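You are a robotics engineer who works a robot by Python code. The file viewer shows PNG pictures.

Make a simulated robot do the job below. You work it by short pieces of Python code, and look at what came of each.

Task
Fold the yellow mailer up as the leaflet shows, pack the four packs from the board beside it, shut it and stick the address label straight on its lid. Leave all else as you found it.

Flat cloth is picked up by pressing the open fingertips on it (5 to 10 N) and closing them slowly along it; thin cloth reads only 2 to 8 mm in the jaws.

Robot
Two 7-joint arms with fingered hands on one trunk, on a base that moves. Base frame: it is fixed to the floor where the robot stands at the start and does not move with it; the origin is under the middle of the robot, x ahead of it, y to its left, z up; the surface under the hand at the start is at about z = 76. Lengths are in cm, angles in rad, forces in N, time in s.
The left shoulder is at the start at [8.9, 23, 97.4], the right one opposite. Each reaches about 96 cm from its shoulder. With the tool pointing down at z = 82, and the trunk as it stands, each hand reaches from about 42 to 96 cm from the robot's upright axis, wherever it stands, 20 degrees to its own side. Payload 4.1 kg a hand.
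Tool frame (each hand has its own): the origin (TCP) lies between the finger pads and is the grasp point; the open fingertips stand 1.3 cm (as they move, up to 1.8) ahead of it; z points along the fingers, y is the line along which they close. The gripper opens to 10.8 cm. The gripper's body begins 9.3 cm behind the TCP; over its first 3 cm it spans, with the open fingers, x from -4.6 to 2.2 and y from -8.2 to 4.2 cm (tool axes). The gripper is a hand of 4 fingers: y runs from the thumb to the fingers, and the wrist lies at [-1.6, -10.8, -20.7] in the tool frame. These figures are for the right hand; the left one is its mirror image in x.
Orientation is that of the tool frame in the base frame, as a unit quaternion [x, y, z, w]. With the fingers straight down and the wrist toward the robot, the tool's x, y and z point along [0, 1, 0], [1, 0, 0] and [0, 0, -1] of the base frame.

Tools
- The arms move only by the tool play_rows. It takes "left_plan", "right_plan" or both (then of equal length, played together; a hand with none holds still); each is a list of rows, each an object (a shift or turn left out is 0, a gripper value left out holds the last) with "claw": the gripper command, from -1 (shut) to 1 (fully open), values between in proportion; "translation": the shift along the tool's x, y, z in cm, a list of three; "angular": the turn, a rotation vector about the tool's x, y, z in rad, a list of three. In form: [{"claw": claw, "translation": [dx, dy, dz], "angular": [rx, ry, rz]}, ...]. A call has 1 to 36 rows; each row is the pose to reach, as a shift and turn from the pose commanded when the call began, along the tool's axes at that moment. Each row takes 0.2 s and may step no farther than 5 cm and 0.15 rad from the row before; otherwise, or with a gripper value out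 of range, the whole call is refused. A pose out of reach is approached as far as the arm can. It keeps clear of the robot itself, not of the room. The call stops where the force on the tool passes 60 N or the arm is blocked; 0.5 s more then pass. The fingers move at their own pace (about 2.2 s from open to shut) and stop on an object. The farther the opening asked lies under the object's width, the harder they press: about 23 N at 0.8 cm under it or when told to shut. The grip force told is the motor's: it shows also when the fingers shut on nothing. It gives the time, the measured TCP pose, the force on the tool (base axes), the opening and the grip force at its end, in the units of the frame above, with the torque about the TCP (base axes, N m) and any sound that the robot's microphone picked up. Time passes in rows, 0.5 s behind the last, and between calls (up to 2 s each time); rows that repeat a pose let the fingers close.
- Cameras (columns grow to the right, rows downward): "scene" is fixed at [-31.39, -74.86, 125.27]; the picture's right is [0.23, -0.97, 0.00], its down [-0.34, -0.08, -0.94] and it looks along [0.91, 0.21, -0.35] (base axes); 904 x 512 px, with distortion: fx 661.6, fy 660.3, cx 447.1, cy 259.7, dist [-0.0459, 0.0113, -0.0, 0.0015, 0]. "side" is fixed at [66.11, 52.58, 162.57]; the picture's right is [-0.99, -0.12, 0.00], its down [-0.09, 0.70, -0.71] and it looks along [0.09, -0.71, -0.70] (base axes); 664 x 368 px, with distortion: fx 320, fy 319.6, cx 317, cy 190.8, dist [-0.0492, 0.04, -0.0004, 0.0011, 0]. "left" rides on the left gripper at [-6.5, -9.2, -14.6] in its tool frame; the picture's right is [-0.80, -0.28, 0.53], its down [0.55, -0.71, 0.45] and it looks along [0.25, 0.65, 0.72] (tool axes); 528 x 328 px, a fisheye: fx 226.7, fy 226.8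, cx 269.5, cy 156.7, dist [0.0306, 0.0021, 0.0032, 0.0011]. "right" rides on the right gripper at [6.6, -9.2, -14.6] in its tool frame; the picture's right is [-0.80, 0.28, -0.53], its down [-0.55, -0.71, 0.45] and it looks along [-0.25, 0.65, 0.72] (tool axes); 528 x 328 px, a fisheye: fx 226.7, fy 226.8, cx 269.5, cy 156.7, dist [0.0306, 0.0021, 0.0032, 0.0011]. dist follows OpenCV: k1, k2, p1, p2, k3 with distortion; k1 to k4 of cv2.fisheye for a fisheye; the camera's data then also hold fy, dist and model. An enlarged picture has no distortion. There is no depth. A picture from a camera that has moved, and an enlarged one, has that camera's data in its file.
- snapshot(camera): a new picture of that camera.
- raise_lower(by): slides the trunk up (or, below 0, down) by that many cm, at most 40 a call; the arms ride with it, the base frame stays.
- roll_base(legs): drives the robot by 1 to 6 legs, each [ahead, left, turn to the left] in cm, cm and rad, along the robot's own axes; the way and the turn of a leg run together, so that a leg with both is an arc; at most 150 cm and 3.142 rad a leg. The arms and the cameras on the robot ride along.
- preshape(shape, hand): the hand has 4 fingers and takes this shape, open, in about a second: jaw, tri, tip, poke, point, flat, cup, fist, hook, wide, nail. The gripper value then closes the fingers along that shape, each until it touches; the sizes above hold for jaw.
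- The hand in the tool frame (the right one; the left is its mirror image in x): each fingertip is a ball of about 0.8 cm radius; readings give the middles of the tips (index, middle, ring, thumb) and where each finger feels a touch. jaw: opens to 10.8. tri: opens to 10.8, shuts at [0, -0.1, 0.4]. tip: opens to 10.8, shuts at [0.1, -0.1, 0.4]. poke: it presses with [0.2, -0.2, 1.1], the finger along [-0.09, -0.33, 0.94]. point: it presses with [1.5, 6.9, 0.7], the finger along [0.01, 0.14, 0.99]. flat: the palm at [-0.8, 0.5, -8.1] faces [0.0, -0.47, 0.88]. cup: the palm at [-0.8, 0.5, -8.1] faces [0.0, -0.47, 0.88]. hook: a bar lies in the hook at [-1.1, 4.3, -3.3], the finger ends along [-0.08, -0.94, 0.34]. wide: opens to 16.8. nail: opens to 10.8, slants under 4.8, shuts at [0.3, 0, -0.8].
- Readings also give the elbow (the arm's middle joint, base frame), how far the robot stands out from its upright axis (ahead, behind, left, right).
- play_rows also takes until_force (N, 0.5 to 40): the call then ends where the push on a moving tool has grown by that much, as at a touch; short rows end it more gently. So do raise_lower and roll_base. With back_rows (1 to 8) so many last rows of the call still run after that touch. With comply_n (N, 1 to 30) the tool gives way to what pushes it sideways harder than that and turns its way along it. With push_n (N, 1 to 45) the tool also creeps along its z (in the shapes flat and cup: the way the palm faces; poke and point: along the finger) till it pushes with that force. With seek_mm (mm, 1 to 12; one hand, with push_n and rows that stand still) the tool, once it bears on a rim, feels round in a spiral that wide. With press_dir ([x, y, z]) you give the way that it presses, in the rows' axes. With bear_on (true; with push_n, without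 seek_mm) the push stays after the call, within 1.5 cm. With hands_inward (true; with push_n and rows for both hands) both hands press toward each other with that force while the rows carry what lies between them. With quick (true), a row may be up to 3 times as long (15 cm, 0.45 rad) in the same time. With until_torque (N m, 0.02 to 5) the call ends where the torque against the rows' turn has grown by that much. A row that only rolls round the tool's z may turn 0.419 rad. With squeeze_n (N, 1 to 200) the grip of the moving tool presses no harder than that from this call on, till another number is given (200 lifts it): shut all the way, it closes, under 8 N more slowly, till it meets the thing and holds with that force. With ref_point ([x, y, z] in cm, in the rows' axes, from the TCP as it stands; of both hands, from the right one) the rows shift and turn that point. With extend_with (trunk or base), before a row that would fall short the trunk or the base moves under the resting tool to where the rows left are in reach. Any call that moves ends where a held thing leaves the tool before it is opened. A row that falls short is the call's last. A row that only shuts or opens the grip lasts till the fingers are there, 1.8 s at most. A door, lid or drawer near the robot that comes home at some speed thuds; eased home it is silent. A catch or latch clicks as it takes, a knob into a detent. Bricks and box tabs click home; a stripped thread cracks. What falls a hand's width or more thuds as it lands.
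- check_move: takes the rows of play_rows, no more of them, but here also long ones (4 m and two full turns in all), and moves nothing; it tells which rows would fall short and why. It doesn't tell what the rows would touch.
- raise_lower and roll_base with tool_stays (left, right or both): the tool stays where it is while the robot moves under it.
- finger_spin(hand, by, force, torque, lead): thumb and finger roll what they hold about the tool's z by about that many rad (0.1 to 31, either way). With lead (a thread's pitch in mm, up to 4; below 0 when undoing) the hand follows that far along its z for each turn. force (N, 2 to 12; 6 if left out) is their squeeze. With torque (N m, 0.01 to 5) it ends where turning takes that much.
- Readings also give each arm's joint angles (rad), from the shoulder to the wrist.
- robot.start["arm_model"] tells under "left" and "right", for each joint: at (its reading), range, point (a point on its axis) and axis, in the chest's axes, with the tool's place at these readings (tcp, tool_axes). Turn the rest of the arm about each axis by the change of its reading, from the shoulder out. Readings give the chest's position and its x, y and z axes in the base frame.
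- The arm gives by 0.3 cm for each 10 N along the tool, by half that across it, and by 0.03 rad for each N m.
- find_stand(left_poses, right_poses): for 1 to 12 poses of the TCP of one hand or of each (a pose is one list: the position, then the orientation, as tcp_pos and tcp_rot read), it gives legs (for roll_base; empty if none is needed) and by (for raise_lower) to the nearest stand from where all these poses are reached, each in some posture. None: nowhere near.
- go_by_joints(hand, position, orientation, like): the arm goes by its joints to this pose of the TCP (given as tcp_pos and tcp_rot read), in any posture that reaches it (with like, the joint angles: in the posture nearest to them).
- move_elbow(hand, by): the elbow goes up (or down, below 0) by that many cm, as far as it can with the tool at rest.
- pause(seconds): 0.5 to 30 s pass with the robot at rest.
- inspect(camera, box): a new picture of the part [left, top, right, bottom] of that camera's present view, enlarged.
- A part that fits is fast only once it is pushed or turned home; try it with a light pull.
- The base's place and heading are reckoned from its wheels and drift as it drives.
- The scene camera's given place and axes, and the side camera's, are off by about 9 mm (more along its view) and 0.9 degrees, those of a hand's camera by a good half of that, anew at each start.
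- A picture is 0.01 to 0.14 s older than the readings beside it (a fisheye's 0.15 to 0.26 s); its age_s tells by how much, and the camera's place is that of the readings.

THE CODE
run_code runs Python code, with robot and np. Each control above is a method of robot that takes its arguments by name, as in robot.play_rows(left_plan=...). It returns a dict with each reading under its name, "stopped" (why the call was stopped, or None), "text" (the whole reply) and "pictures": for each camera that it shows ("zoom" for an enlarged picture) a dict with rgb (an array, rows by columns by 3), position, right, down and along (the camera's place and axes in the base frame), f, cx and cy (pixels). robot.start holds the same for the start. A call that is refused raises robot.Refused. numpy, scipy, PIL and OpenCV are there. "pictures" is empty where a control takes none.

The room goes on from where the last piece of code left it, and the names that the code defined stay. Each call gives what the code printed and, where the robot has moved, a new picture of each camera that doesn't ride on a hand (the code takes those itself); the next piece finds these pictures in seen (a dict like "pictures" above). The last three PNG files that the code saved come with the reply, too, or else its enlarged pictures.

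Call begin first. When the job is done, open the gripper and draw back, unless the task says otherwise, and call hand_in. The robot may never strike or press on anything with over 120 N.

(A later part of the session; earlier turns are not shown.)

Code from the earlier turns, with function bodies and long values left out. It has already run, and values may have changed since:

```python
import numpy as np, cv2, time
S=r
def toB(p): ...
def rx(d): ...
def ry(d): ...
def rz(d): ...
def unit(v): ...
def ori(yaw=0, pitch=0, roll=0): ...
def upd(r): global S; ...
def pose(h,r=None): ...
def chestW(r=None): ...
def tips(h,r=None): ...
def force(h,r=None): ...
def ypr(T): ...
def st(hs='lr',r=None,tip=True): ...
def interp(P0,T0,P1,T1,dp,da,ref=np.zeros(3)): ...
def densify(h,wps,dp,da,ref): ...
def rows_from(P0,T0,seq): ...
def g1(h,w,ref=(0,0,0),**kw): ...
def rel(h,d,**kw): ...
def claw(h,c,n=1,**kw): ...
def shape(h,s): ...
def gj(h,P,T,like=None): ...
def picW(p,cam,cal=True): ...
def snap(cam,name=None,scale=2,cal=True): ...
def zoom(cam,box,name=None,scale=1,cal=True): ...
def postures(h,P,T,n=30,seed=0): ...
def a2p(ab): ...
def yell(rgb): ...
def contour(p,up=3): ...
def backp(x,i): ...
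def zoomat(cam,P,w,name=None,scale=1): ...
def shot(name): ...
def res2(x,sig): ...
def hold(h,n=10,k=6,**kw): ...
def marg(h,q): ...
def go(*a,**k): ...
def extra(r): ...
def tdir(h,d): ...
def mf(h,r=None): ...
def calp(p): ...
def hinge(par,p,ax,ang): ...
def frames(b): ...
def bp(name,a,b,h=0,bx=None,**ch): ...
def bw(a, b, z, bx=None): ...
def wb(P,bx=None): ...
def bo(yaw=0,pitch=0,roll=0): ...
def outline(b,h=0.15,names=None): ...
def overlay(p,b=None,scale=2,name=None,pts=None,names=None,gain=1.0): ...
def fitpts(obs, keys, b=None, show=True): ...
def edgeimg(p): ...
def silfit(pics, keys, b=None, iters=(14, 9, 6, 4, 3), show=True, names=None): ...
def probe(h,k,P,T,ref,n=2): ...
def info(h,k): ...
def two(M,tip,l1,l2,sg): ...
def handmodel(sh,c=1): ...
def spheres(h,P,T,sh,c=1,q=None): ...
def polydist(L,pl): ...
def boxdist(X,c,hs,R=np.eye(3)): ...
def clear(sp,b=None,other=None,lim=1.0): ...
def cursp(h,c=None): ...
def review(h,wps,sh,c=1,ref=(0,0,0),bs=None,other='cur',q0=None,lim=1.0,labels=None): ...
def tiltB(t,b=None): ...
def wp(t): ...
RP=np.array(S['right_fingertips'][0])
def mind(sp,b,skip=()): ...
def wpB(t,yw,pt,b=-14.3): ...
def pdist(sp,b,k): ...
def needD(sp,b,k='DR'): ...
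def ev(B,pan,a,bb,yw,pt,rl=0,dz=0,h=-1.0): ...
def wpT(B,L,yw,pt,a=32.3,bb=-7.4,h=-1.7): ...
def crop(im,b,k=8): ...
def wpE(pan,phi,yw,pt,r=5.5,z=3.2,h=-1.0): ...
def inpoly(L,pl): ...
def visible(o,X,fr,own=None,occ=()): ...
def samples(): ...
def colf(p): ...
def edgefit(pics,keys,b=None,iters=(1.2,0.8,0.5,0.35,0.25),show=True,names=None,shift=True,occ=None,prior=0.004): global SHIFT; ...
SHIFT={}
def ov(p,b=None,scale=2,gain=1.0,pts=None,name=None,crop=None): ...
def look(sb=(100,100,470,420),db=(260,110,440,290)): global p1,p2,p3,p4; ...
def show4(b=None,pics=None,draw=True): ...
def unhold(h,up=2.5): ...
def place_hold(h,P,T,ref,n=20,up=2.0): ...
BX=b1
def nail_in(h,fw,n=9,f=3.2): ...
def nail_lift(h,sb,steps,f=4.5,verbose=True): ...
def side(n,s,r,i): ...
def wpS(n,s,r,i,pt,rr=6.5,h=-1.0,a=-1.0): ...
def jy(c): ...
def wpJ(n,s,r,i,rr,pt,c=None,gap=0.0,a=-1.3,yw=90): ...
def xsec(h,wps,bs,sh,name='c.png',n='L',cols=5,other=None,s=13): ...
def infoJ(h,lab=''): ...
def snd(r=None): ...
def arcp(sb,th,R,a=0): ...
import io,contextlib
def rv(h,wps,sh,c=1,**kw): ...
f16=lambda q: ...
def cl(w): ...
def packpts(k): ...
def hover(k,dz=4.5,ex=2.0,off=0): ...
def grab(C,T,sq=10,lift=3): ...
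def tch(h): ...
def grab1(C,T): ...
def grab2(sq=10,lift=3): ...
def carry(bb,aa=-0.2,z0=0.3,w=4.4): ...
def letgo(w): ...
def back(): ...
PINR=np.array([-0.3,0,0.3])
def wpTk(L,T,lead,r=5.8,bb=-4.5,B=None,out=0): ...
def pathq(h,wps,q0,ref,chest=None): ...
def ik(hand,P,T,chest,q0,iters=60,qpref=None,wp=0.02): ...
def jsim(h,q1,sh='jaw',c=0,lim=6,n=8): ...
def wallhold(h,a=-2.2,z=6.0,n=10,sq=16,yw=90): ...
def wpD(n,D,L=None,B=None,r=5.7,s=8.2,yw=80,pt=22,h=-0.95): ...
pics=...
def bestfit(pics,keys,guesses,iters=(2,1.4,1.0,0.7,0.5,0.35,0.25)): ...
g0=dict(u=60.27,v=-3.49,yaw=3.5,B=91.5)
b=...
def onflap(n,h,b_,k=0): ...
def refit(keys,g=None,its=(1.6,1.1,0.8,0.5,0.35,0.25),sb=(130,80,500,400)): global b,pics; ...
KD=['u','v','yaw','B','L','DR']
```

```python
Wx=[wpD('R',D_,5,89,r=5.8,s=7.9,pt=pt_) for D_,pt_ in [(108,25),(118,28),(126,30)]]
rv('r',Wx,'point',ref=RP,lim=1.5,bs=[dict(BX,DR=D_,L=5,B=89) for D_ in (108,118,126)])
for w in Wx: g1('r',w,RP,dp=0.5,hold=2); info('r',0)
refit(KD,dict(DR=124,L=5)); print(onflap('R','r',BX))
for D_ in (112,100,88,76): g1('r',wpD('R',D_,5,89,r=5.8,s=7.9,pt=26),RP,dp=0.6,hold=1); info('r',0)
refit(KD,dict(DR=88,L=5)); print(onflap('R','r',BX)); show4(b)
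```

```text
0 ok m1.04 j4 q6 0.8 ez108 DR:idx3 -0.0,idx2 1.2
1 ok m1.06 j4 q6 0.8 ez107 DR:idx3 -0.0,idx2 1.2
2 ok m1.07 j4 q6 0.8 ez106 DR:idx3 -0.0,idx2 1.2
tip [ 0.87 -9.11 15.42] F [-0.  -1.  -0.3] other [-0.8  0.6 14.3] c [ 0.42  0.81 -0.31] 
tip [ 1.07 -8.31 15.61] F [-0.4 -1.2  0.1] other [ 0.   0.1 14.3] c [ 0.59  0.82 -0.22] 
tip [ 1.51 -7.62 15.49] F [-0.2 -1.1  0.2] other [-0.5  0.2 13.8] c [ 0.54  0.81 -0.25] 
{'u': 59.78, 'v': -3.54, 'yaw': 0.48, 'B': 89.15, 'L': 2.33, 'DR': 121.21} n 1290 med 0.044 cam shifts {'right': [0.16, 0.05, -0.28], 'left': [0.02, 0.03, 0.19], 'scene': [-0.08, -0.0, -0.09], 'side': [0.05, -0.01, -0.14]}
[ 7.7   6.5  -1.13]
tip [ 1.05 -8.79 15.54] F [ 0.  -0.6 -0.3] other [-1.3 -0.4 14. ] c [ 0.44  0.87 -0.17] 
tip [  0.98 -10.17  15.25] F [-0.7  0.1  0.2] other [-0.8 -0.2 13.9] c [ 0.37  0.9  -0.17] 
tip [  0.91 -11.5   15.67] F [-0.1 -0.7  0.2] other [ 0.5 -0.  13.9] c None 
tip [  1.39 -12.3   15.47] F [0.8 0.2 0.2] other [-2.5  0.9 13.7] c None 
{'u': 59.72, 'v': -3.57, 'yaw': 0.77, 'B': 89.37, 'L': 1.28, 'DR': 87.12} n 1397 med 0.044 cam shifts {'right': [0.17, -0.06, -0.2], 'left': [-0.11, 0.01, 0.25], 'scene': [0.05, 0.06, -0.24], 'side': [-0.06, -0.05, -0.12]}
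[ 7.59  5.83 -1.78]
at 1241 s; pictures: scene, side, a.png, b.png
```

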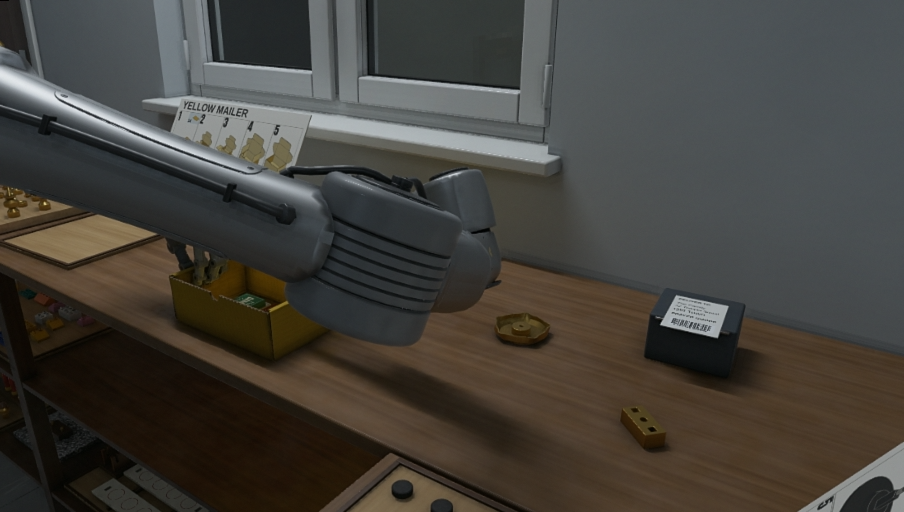

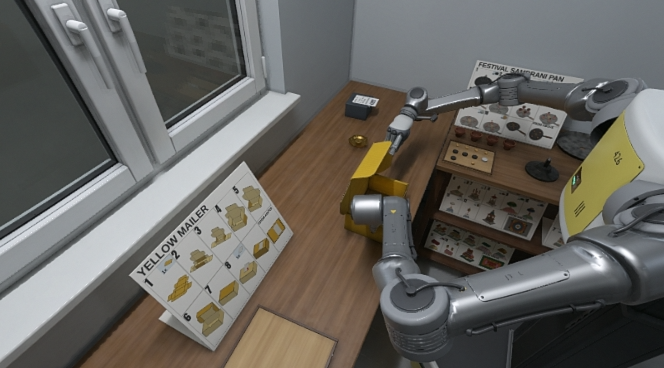

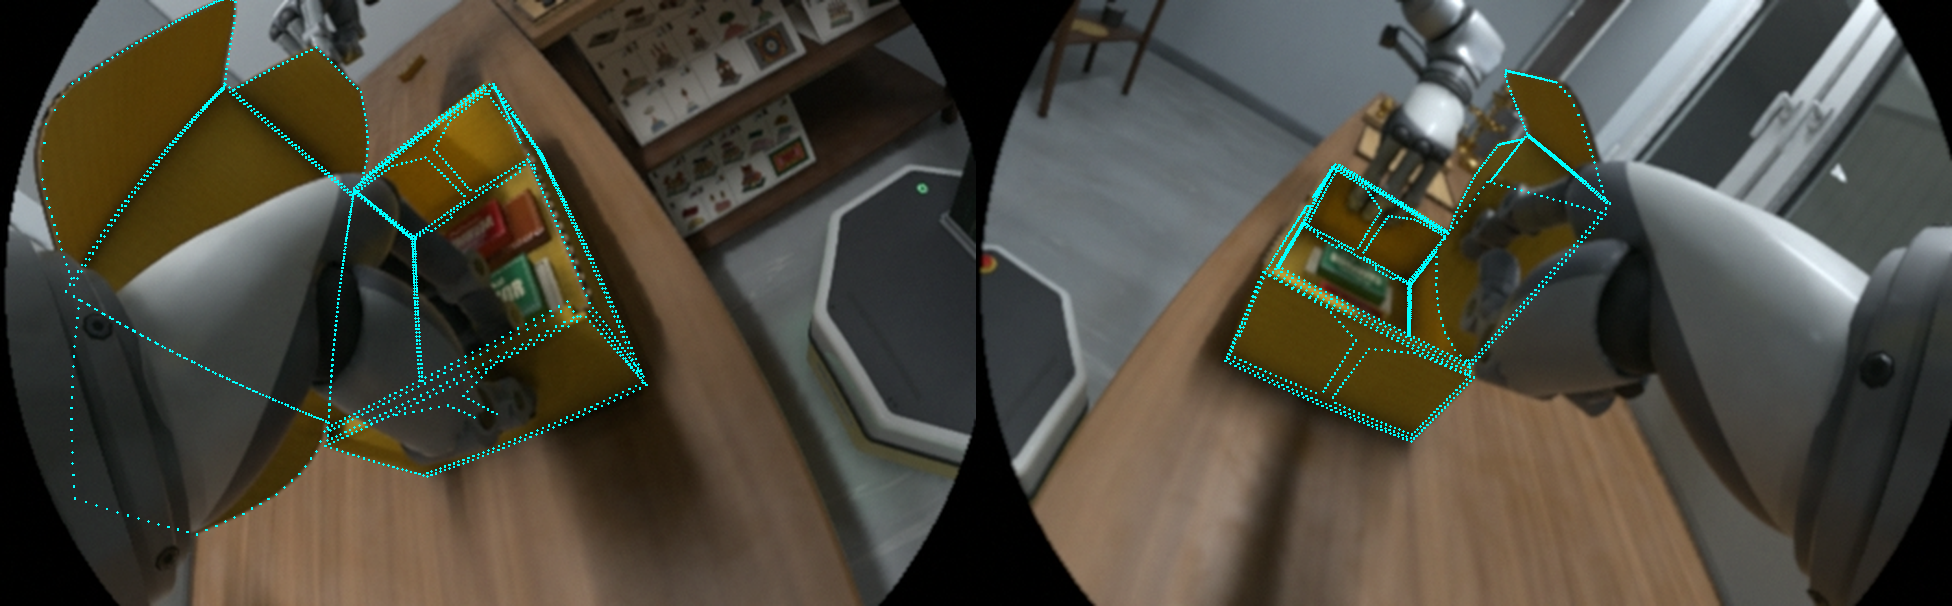

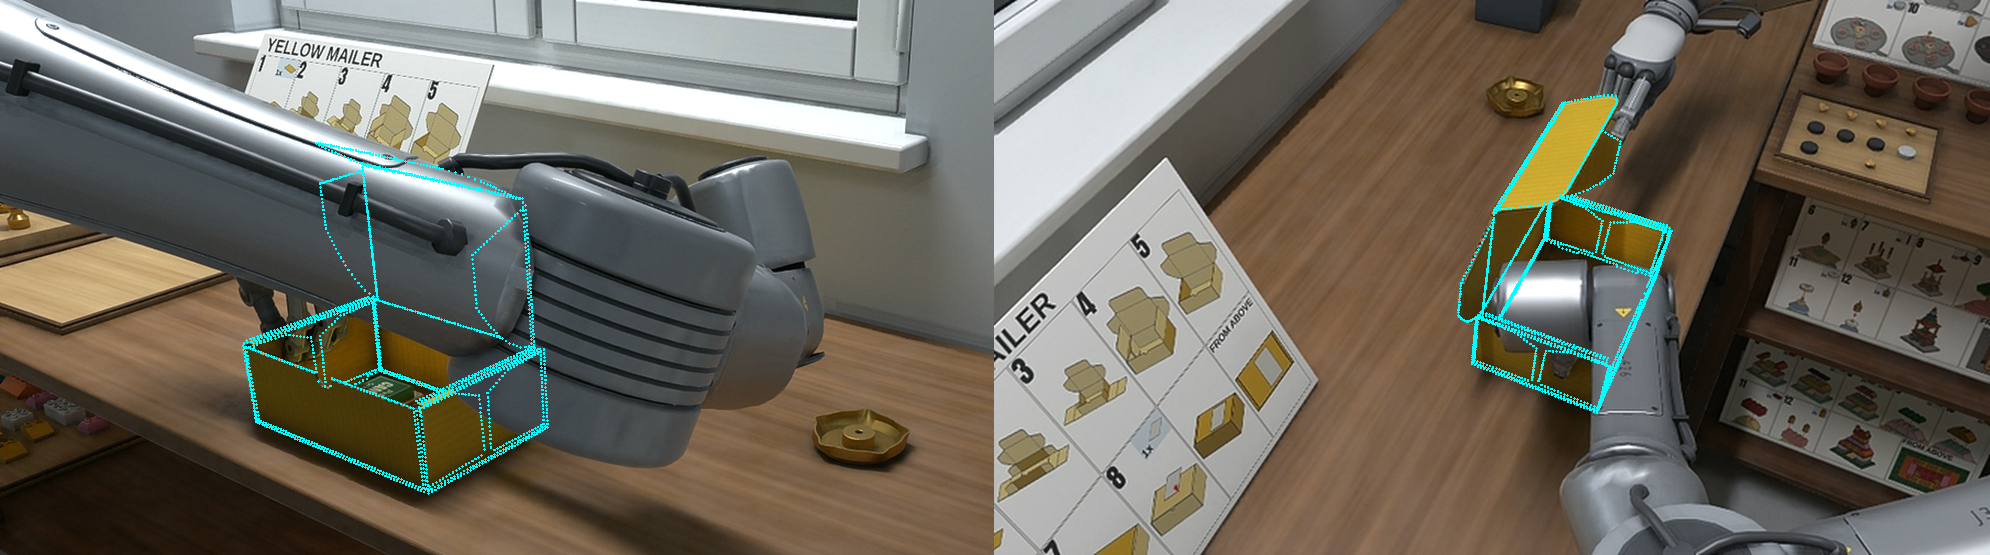

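```python
import inspect as _i
pics=look((130,80,500,400)); show4(BX,pics)
print(S['text'][:1500])
```

```text
clock: 1240.8
left_tcp_pos: [56.09, -13.36, 81.92]
left_tcp_rot: [0.992, -0.124, -0.001, 0.028]
left_force: [-2.0, 1.7, 13.7]
left_still pressing with: 15
left_wrist_torque: [0.06, -0.04, -0.13]
left_width: 0.69
left_grip_force: 22.9
left_shape: jaw
left_fingertips: [[-0.95, 0.59, 0.39], [0.92, 0.75, 0.45], [2.79, 1.15, -0.01], [-0.06, -1.29, 0.11]]
left_touch: [[-0.79, 0.1, 0.3], [1.01, 0.41, 0.31], [2.9, 0.55, -0.08], [-0.05, -0.72, 0.2]]
left_joint angles: [1.063, 0.901, -1.41, 1.936, 1.407, -0.614, -0.297]
left_elbow: [53.22, 29.89, 112.95]
right_tcp_pos: [50.17, -42.36, 88.6]
right_tcp_rot: [0.25, 0.942, 0.215, 0.059]
right_force: [0.8, -0.1, 0.2]
right_wrist_torque: [-0.03, 0.01, -0.01]
right_width: 0.0
right_grip_force: 0.0
right_shape: point
right_fingertips: [[1.55, 6.78, -0.01], [-1.15, -0.74, -6.1], [-2.64, -1.13, -6.78], [1.13, 3.4, -2.84]]
right_joint angles: [0.689, 1.056, -0.981, 1.379, -0.653, 0.915, 1.506]
right_elbow: [9.07, -60.9, 108.2]
right joints allow a turn about the tool's z of: [4.189, -6.283]
trunk travel left (down, up): [-72.4, 21.6]
robot x, y, heading: [0.79, -0.26, -0.357]
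stands out: [65.3, 28.9, 53.6, 60.9]
chest position: [1.38, -0.43, 121.51]
chest axes: [[0.9369, -0.3497, -0.0027], [0.3497, 0.9369, 0.0009], [0.0022, -0.0017, 1.0]]
at 1241 s; pictures: a.png, b.png
```

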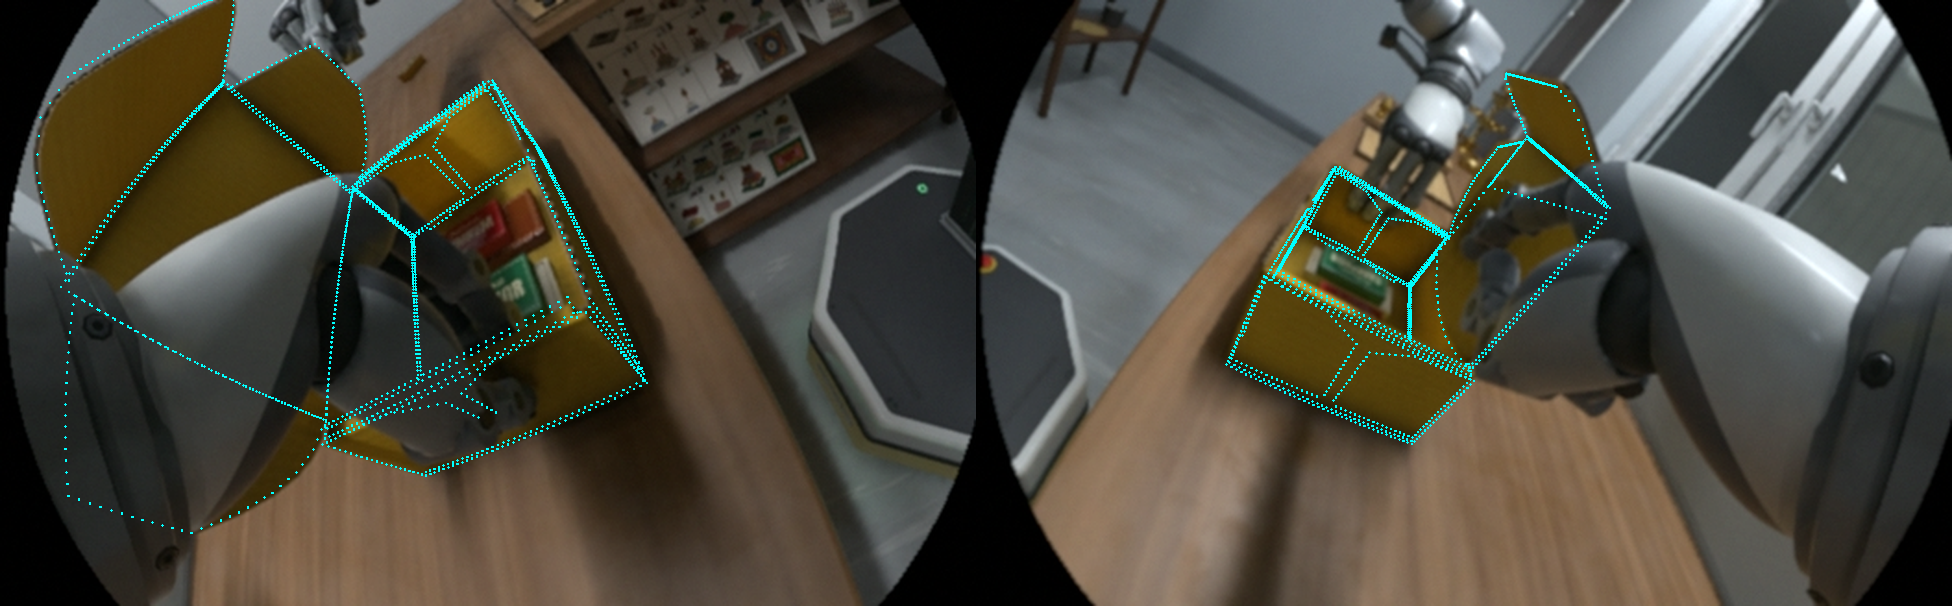

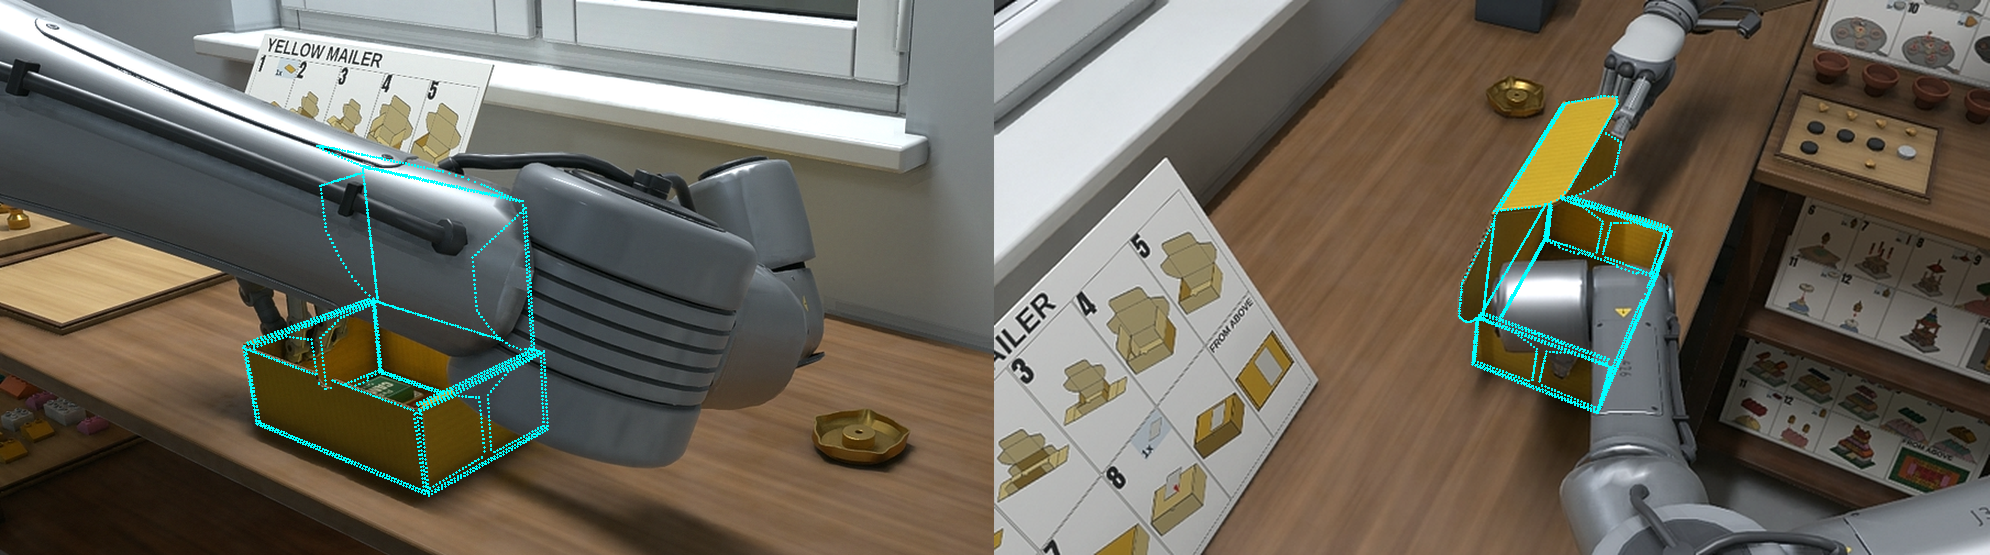

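```python
print(wb(tips('r')[0]), onflap('R','r',BX))
W=[wpD('R',D,L=1.3,B=89.4,r=5.8,s=7.9,pt=pt) for D,pt in [(80,26),(95,26),(110,28),(120,30),(127,30)]]
for w in W: print(wb(w[0]).round(2))
rv('r',W,'point',ref=RP)
print(g1('r',W,RP,dp=1.0,check=True)['text'][:400])
```

```text
[  1.38 -12.27  15.47] [ 7.59  5.83 -1.78]
[  1.56 -12.14  15.78]
[  1.24 -10.64  15.78]
[ 1.33 -9.11 15.78]
[ 1.61 -8.12 15.78]
[ 1.9  -7.47 15.79]
0 ok m1.08 j6 q6 0.9 ez108 DR:idx3 0.7
1 ok m1.12 j4 q6 0.9 ez108 DR:idx3 -0.8,idx2 0.4
2 ok m1.11 j4 q6 0.9 ez107 DR:idx2 -0.8,idx3 -0.8
3 ok m1.12 j4 q6 0.9 ez106 DR:idx2 -0.9,idx3 -0.1
4 ok m1.13 j4 q6 0.8 ez106 DR:idx2 -0.9,idx1 -0.6
every row is in reach
right fingertips at the last pose, as now bent (base frame): [[54.0, -31.9, 91.9], [51.5, -41.5, 93.3], [52.6, -42.8, 93.8], [52.2, -35.9, 92.7]]
every row is in reach
right fingertips at the last pose, as now bent (base frame): [[54.0, -31.9, 91.9], [51.5, -41.5, 93.3], [52.6, -42.8, 93.8], [52.2, -35.9, 92.7]]
at 1241 s; pictures: scene, side
```

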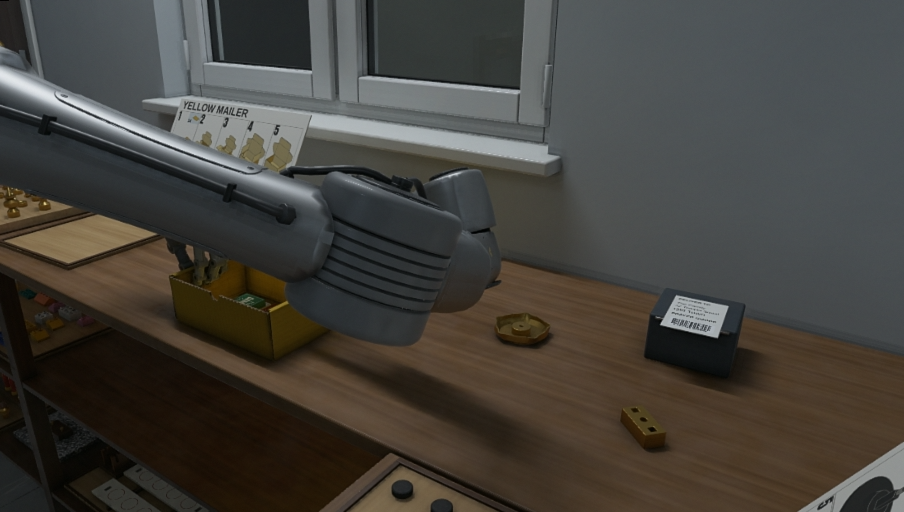

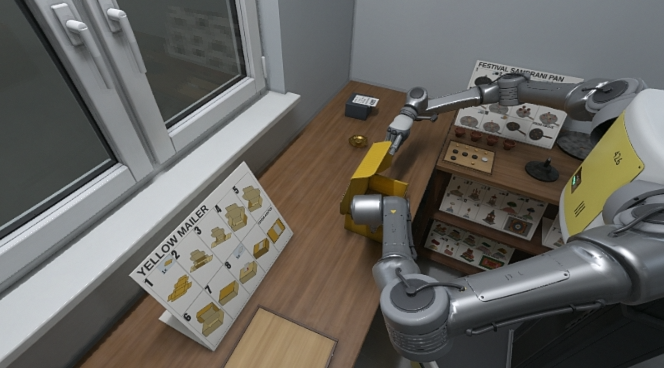

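```python
g1('r',W[:4],RP,dp=0.8,hold=2); info('r',0); snd()
refit(KD,dict(DR=118)); show4(BX,pics); print(onflap('R','r',BX))
```

```text
tip [ 1.69 -7.89 15.75] F [-0.2 -0.8  0.1] other [-0.9  0.5 13.9] c [ 0.47  0.77 -0.08] 
{'u': 59.5, 'v': -3.5, 'yaw': 1.53, 'B': 89.01, 'L': 1.94, 'DR': 119.93} n 1335 med 0.046 cam shifts {'right': [-0.19, 0.11, -0.1], 'left': [-0.45, 0.08, 0.16], 'scene': [0.54, 0.11, 0.79], 'side': [-0.43, -0.14, -0.25]}
[ 7.9   5.7  -0.74]
at 1243 s; pictures: scene, side, a.png, b.png
```

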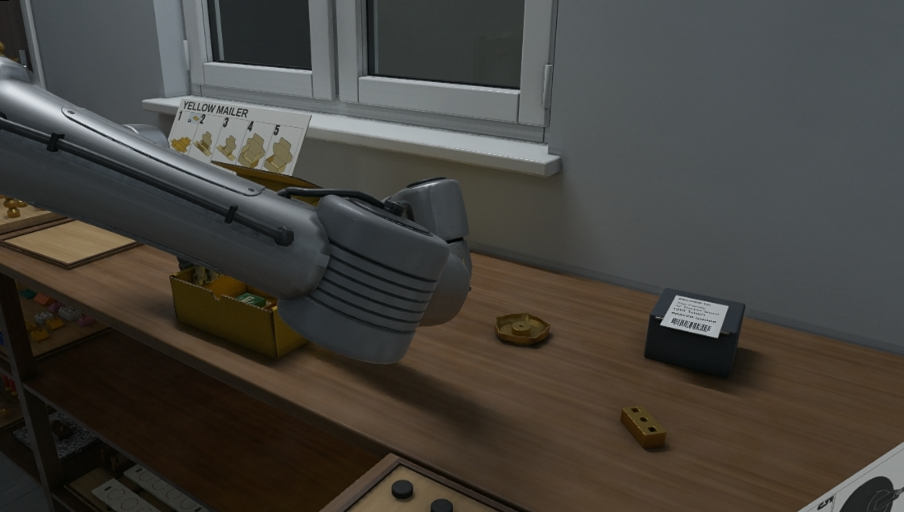

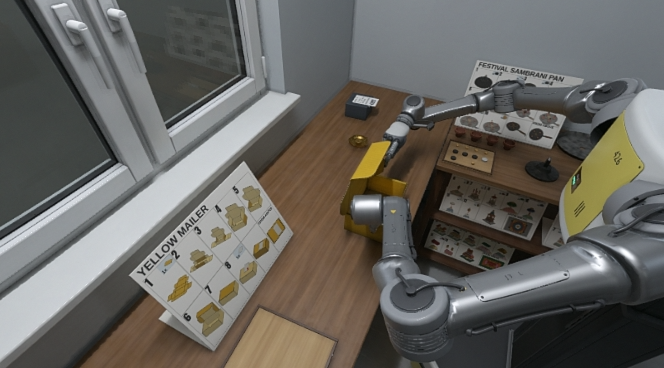

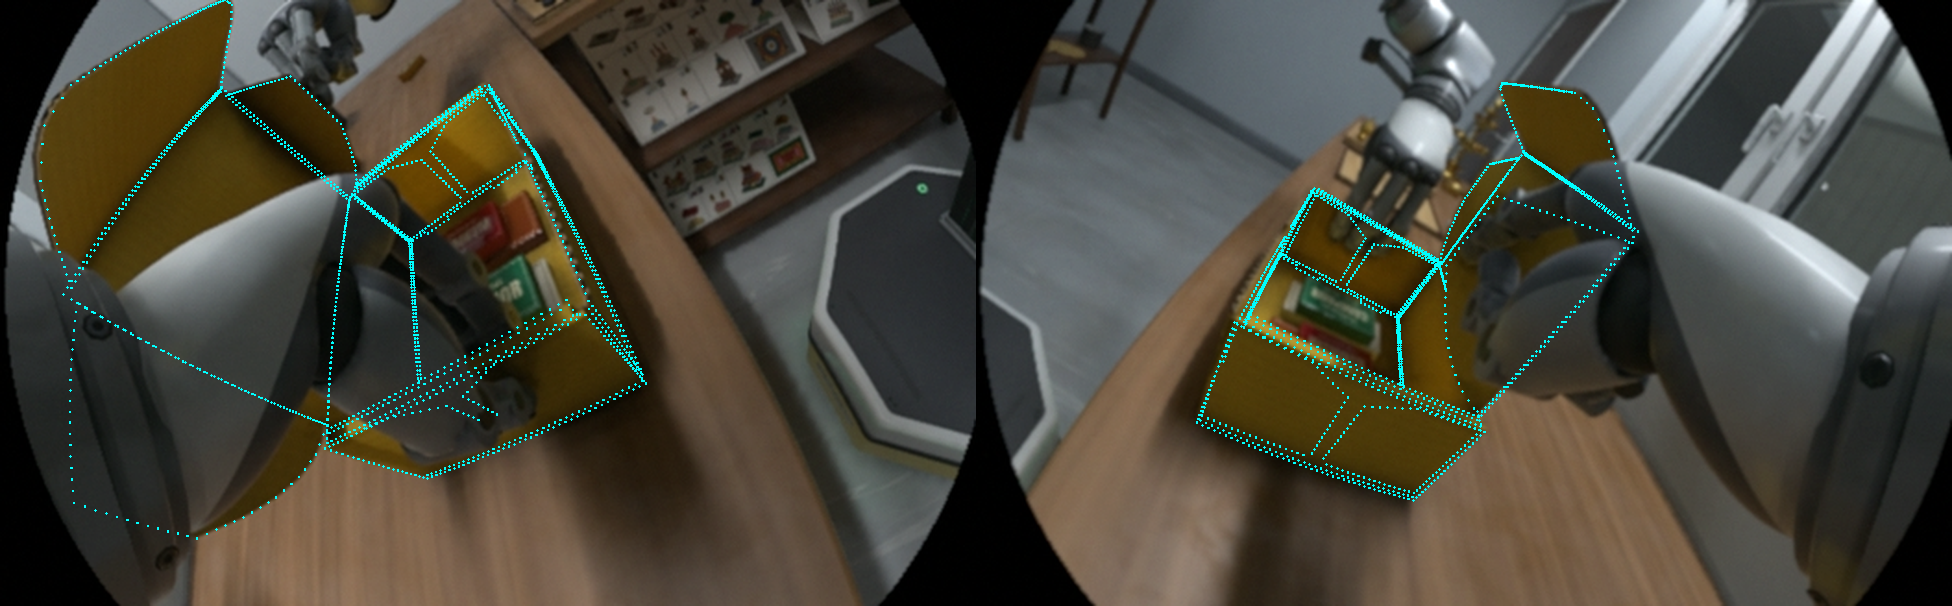

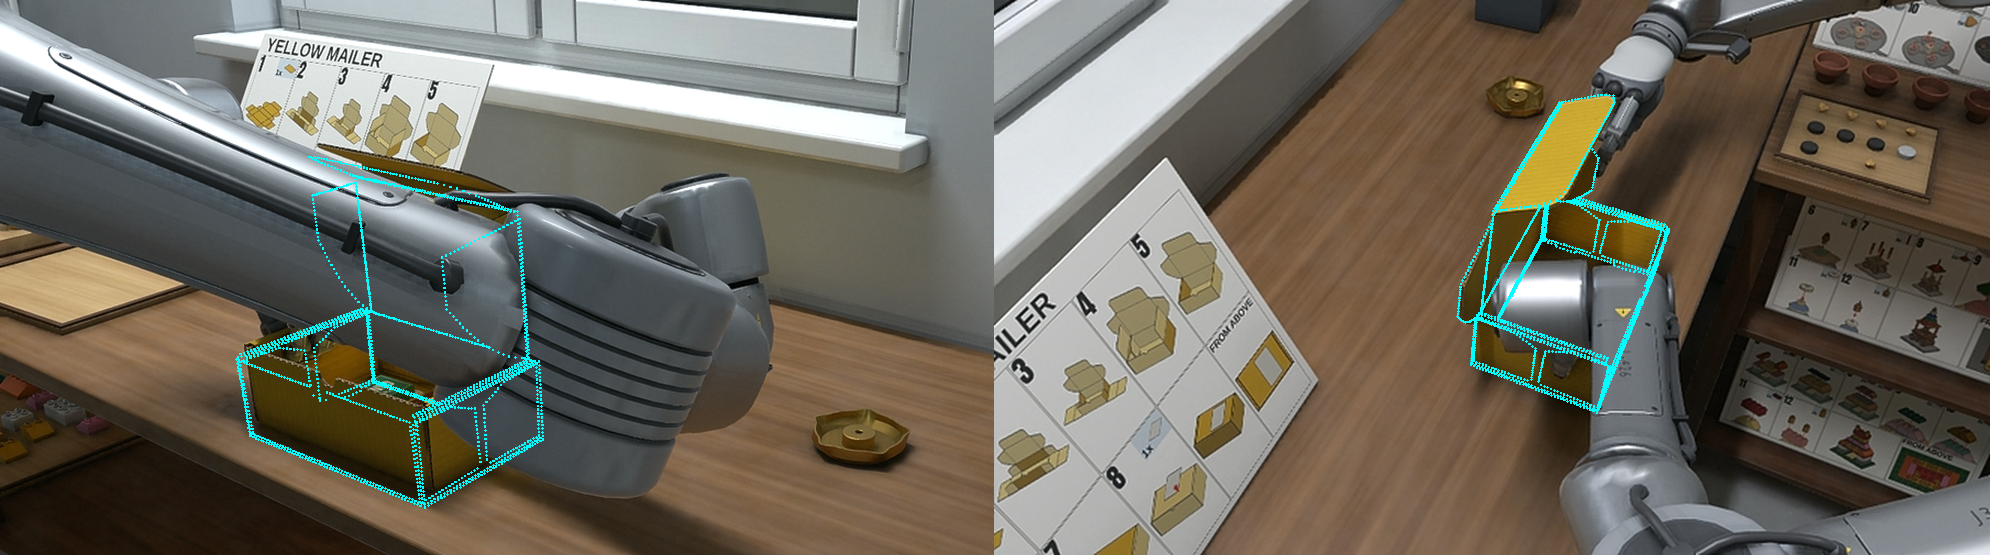

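```python
NS=['left','right','side']
def refit2(keys,g=None,names=NS,its=(1.6,1.1,0.8,0.5,0.35,0.25)):
    global pics,b
    pics=look((130,80,500,400)); b=edgefit(pics,keys,dict(BX,**(g or {})),iters=its,names=names); BX.update(b)
b=edgefit(pics,KD,dict(BX,yaw=0.8,u=59.72),names=NS); BX.update(b); print(onflap('R','r',BX))
w=wpD('R',BX['DR']+6.5,r=5.8,s=7.9,pt=30,h=onflap('R','r',BX)[2]); print(wb(w[0]),wb(tips('r')[0]))
g1('r',[w],RP,dp=0.5,hold=3); info('r',0); snd()
refit2(KD,dict(DR=126)); print(onflap('R','r',BX))
Wb=[wpD('R',D,r=5.8,s=7.9,pt=pt) for D,pt in [(115,30),(100,28),(85,26),(75,26)]]
g1('r',Wb,RP,dp=0.8,hold=3); info('r',0)
refit2(KD,dict(DR=91)); show4(BX,pics)
```

```text
Traceback (most recent call last):
  File "code155", line 5, in <module>
    b=edgefit(pics,KD,dict(BX,yaw=0.8,u=59.72),names=NS); BX.update(b); print(onflap('R','r',BX))
ValueError: need at least one array to concatenate
at 1243 s; pictures: none, as the robot has not moved
```

```python
print(type(pics), list(pics.keys()) if isinstance(pics,dict) else len(pics))
def sub(pics,cams=NS):
    return {k:v for k,v in pics.items() if k in cams}
def refit2(keys,g=None,cams=NS,its=(1.6,1.1,0.8,0.5,0.35,0.25)):
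    global pics,b
    pics=look((130,80,500,400)); b=edgefit(sub(pics,cams),keys,dict(BX,**(g or {})),iters=its); BX.update(b)
b=edgefit(sub(pics),KD,dict(BX,yaw=0.8,u=59.72)); BX.update(b); print(onflap('R','r',BX))
w=wpD('R',BX['DR']+6.5,r=5.8,s=7.9,pt=30,h=onflap('R','r',BX)[2]); print(wb(w[0]),wb(tips('r')[0]))
```

```text
<class 'list'> 4
Traceback (most recent call last):
  File "code156", line 7, in <module>
    b=edgefit(sub(pics),KD,dict(BX,yaw=0.8,u=59.72)); BX.update(b); print(onflap('R','r',BX))
              ~~~^^^^^^
  File "code156", line 3, in sub
    return {k:v for k,v in pics.items() if k in cams}
                           ^^^^^^^^^^
AttributeError: 'list' object has no attribute 'items'
at 1243 s; pictures: none, as the robot has not moved
```

```python
for p in pics: print(type(p), [k for k in p.keys()] , p.get('cam'), p.get('name'))
```

```text
<class 'dict'> ['position', 'right', 'down', 'along', 'f', 'cx', 'cy', 'fy', 'dist', 'model', 'age_s', 'rgb', 'cam'] right None
<class 'dict'> ['position', 'right', 'down', 'along', 'f', 'cx', 'cy', 'fy', 'dist', 'model', 'age_s', 'rgb', 'cam'] left None
<class 'dict'> ['position', 'right', 'down', 'along', 'f', 'cx', 'cy', 'age_s', 'rgb', 'cam'] scene None
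<class 'dict'> ['position', 'right', 'down', 'along', 'f', 'cx', 'cy', 'age_s', 'rgb', 'cam'] side None
at 1243 s; pictures: none, as the robot has not moved
```

```python
def sub(pics,cams=NS): return [p for p in pics if p['cam'] in cams]
b=edgefit(sub(pics),KD,dict(BX,yaw=0.8,u=59.72)); BX.update(b); of=onflap('R','r',BX); print(of)
assert 115<BX['DR']<124 and -1.3<of[2]<-0.5
w=wpD('R',126.5,r=5.8,s=7.9,pt=30,h=of[2]); print(wb(w[0]),wb(tips('r')[0]))
g1('r',[w],RP,dp=0.5,hold=3); info('r',0); snd()
refit2(KD,dict(DR=126)); print(onflap('R','r',BX))
Wb=[wpD('R',D,r=5.8,s=7.9,pt=pt) for D,pt in [(115,30),(100,28),(85,26),(75,26)]]
g1('r',Wb,RP,dp=0.8,hold=3); info('r',0)
refit2(KD,dict(DR=91)); show4(BX,pics)
```

```text
{'u': 59.89, 'v': -3.41, 'yaw': 1.44, 'B': 88.99, 'L': 1.92, 'DR': 120.45} n 1231 med 0.052 cam shifts {'right': [0.23, 0.2, -0.1], 'left': [-0.03, 0.16, 0.13], 'side': [-0.03, -0.06, -0.25]}
[ 7.9   5.99 -1.05]
[ 1.85 -7.59 15.76] [ 1.43 -8.07 15.75]
tip [ 1.76 -7.61 15.85] F [-0.5 -1.1  0.3] other [-0.5  0.  13.5] c [ 0.47  0.73 -0.27] 
{'u': 60.14, 'v': -3.46, 'yaw': 2.37, 'B': 89.38, 'L': 1.16, 'DR': 123.54} n 1248 med 0.050 cam shifts {'right': [0.16, 0.05, -0.12], 'left': [-0.03, 0.09, 0.14], 'side': [-0.02, -0.02, -0.12]}
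[ 7.95  6.24 -0.99]
tip [  1.88 -12.49  15.97] F [ 0.1  0.  -0.1] other [-0.4 -0.7 14.2] c None 
{'u': 60.16, 'v': -3.47, 'yaw': 2.54, 'B': 89.43, 'L': 0.97, 'DR': 92.42} n 1220 med 0.049 cam shifts {'right': [0.29, 0.08, -0.13], 'left': [-0.09, 0.09, 0.15], 'side': [-0.03, -0.03, -0.1]}
at 1248 s; pictures: scene, side, a.png, b.png
```

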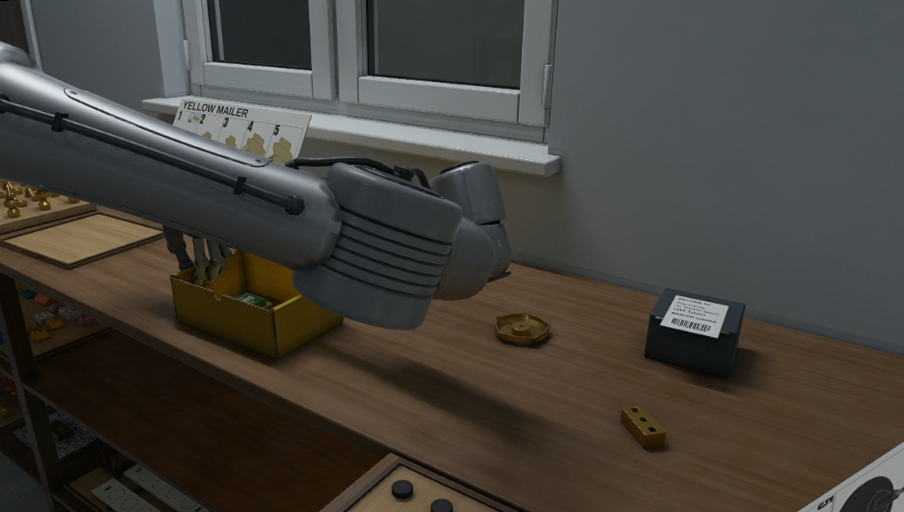

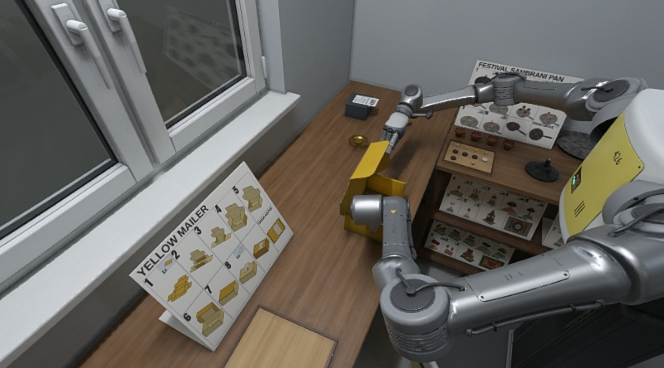

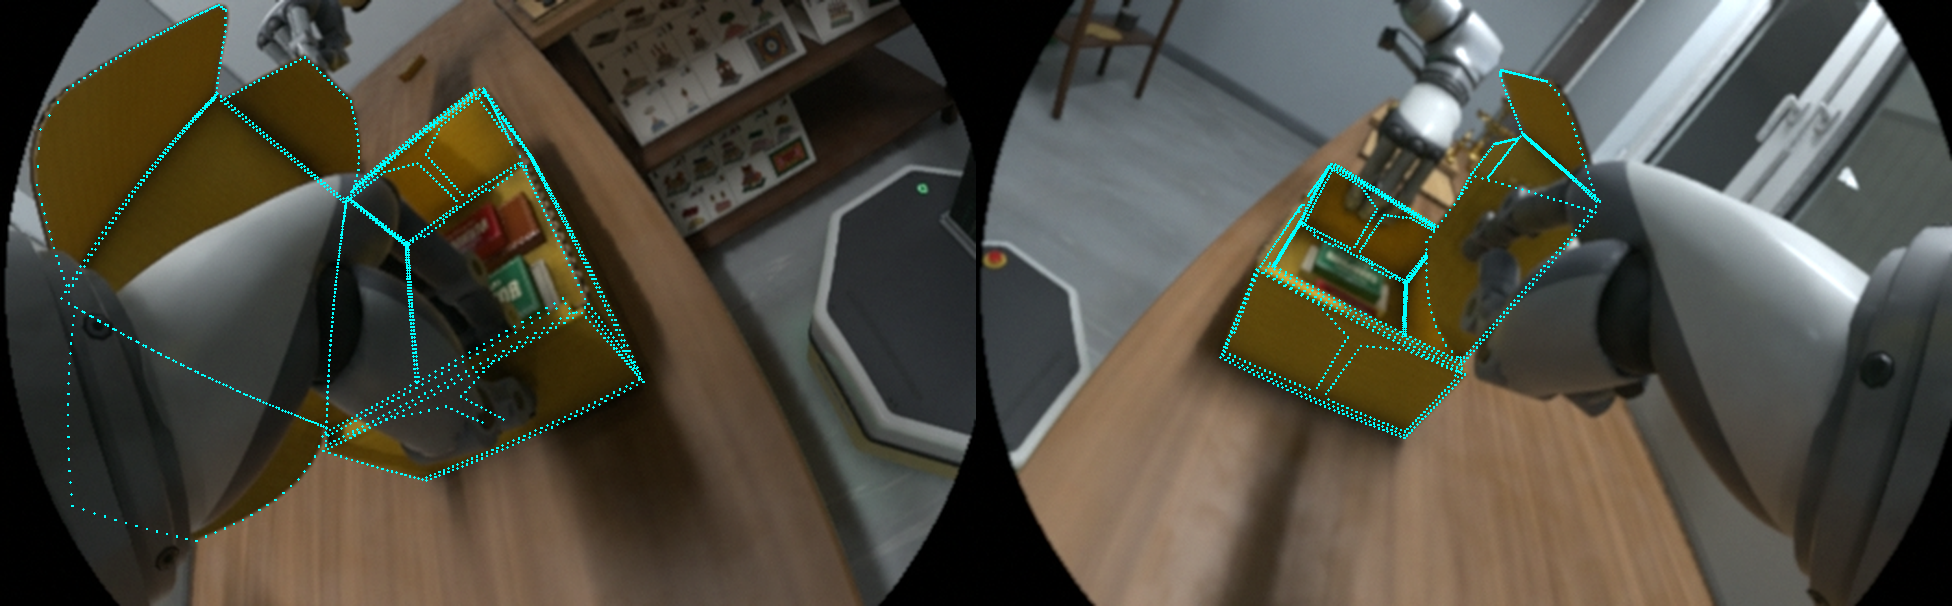

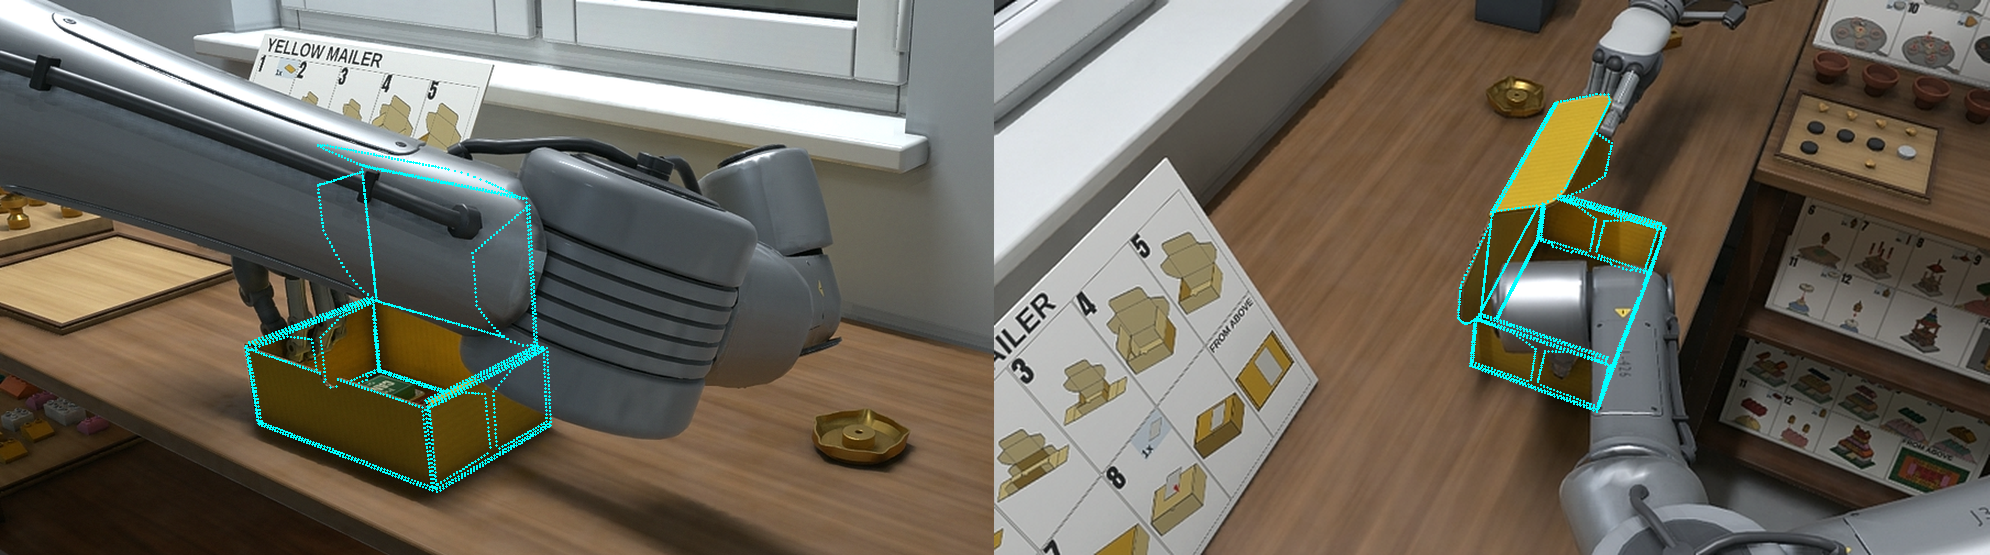

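```python
P,T=pose('r'); print(wb(tips('r')[0]))
Wd=[(bw(0,-17,16),bo(75,24)),(bw(-6,-19,19),bo(55,18))]
if rv('r',Wd,'point',ref=RP): g1('r',Wd,RP,dp=2)
upd(robot.play_rows(left_plan=[{}]*6,push_n=2,press_dir=tdir('l',[0,0,-1])))
claw('l',-0.4,4); infoJ('l')
P,T=pose('l'); print(wb(P))
Wd=[(P+[0,0,5],T),(P+[-1,4,7],T),(bw(-2,22,14),bo(-80,8))]
if rv('l',Wd,'jaw',-0.4): g1('l',Wd,dp=1.5)
st()
```

```text
[  1.82 -12.49  15.97]
0 ok m1.08 j6 q6 0.9 ez110 
1 ok m0.60 j4 q6 0.4 ez119 
 mid [-1.56  8.48  5.4 ] th [-2.57 13.36  5.38] w 3.09 gf 0.0 F [-0.2 -0.8  1. ] oth [ 0.1  0.  -0.1] touch None [] 
[-2.6  10.84  5.71]
0 ok m0.52 j4 q6 -0.7 ez115 
1 ok m0.45 j4 q6 -0.7 ez116 
2 ok m0.47 j4 q6 -0.7 ez117 
l P [57.28 18.62 90.15] ypr [-77.2   7.9  -0. ] F [ 0.  -0.3  0.6] w 3.09 gf 0.0 jaw q [ 1.02  1.23 -1.25  2.05  1.74 -0.61 -0.52] elb [ 32.  55. 120.]
   tips [[56.96, 16.0, 90.02], [58.67, 16.44, 90.04], [60.63, 16.99, 90.39], [56.92, 21.08, 89.61]]
r P [ 52.76 -28.95  92.89] ypr [57.8 18.   0.2] F [0.1 0.4 0.4] w 10.38 gf 0.0 point q [ 0.45  1.49 -0.92  1.91 -0.74  0.42  1.87] elb [ 18. -61. 119.]
   tips [[54.96, -22.68, 95.03], [52.37, -31.76, 98.46], [53.32, -33.05, 98.98], [53.07, -26.36, 96.65]]
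at 1257 s; pictures: scene, side
```

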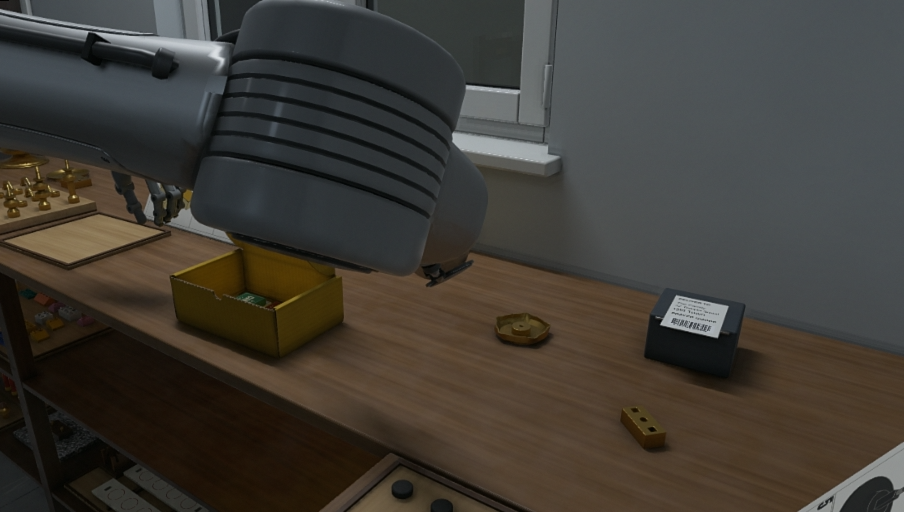

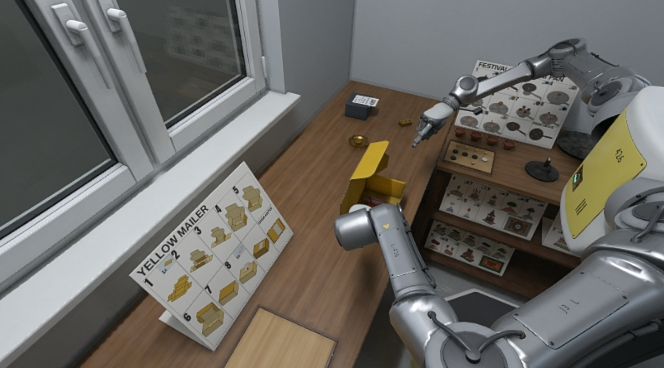

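```python
shape('r','jaw'); shape('l','point')
LP=np.array(S['left_fingertips'][0]); print(LP)
refit2(['u','v','yaw','B','L','T','DL','DR','F'],cams=['left','right','side','scene']); show4(BX,pics)
Hp=bp('F',-7.12-5.9,3.3,0); print(wb(Hp))
for yw,pt in [(0,3),(0,10),(15,5)]:
    Th=bo(yw,pt)
    Wd=[(bw(-9,-12,15),bo(30,12)),(Hp+[0,0,6],Th),(Hp,Th)]
    rv('r',Wd,'jaw',-0.3,ref=PINR,lim=1.5)
```

```text
[-1.52  7.14 -0.14]
{'u': 60.17, 'v': -3.52, 'yaw': 3.54, 'B': 91.11, 'L': -1.69, 'T': 61.37, 'DL': -3.6, 'DR': 93.11, 'F': 89.01} n 1671 med 0.051 cam shifts {'right': [-0.0, -0.34, 0.01], 'left': [-0.31, -0.09, 0.29], 'scene': [0.18, 0.11, -0.36], 'side': [-0.13, -0.04, 0.01]}
[-7.22  3.3   6.05]
0 ok m0.17 j4 q6 -0.7 ez126 
1 ok m0.27 j4 q6 -1.6 ez112 
2 ok m0.39 j4 q6 -1.6 ez106 
0 ok m0.17 j4 q6 -0.7 ez126 
1 ok m0.27 j4 q6 -1.7 ez108 
2 ok m0.40 j6 q6 -1.6 ez102 
0 ok m0.17 j4 q6 -0.7 ez126 
1 ok m0.25 j4 q6 -1.4 ez112 
2 ok m0.37 j4 q6 -1.3 ez106 F:idx3 1.3
at 1260 s; pictures: scene, side, a.png, b.png
```

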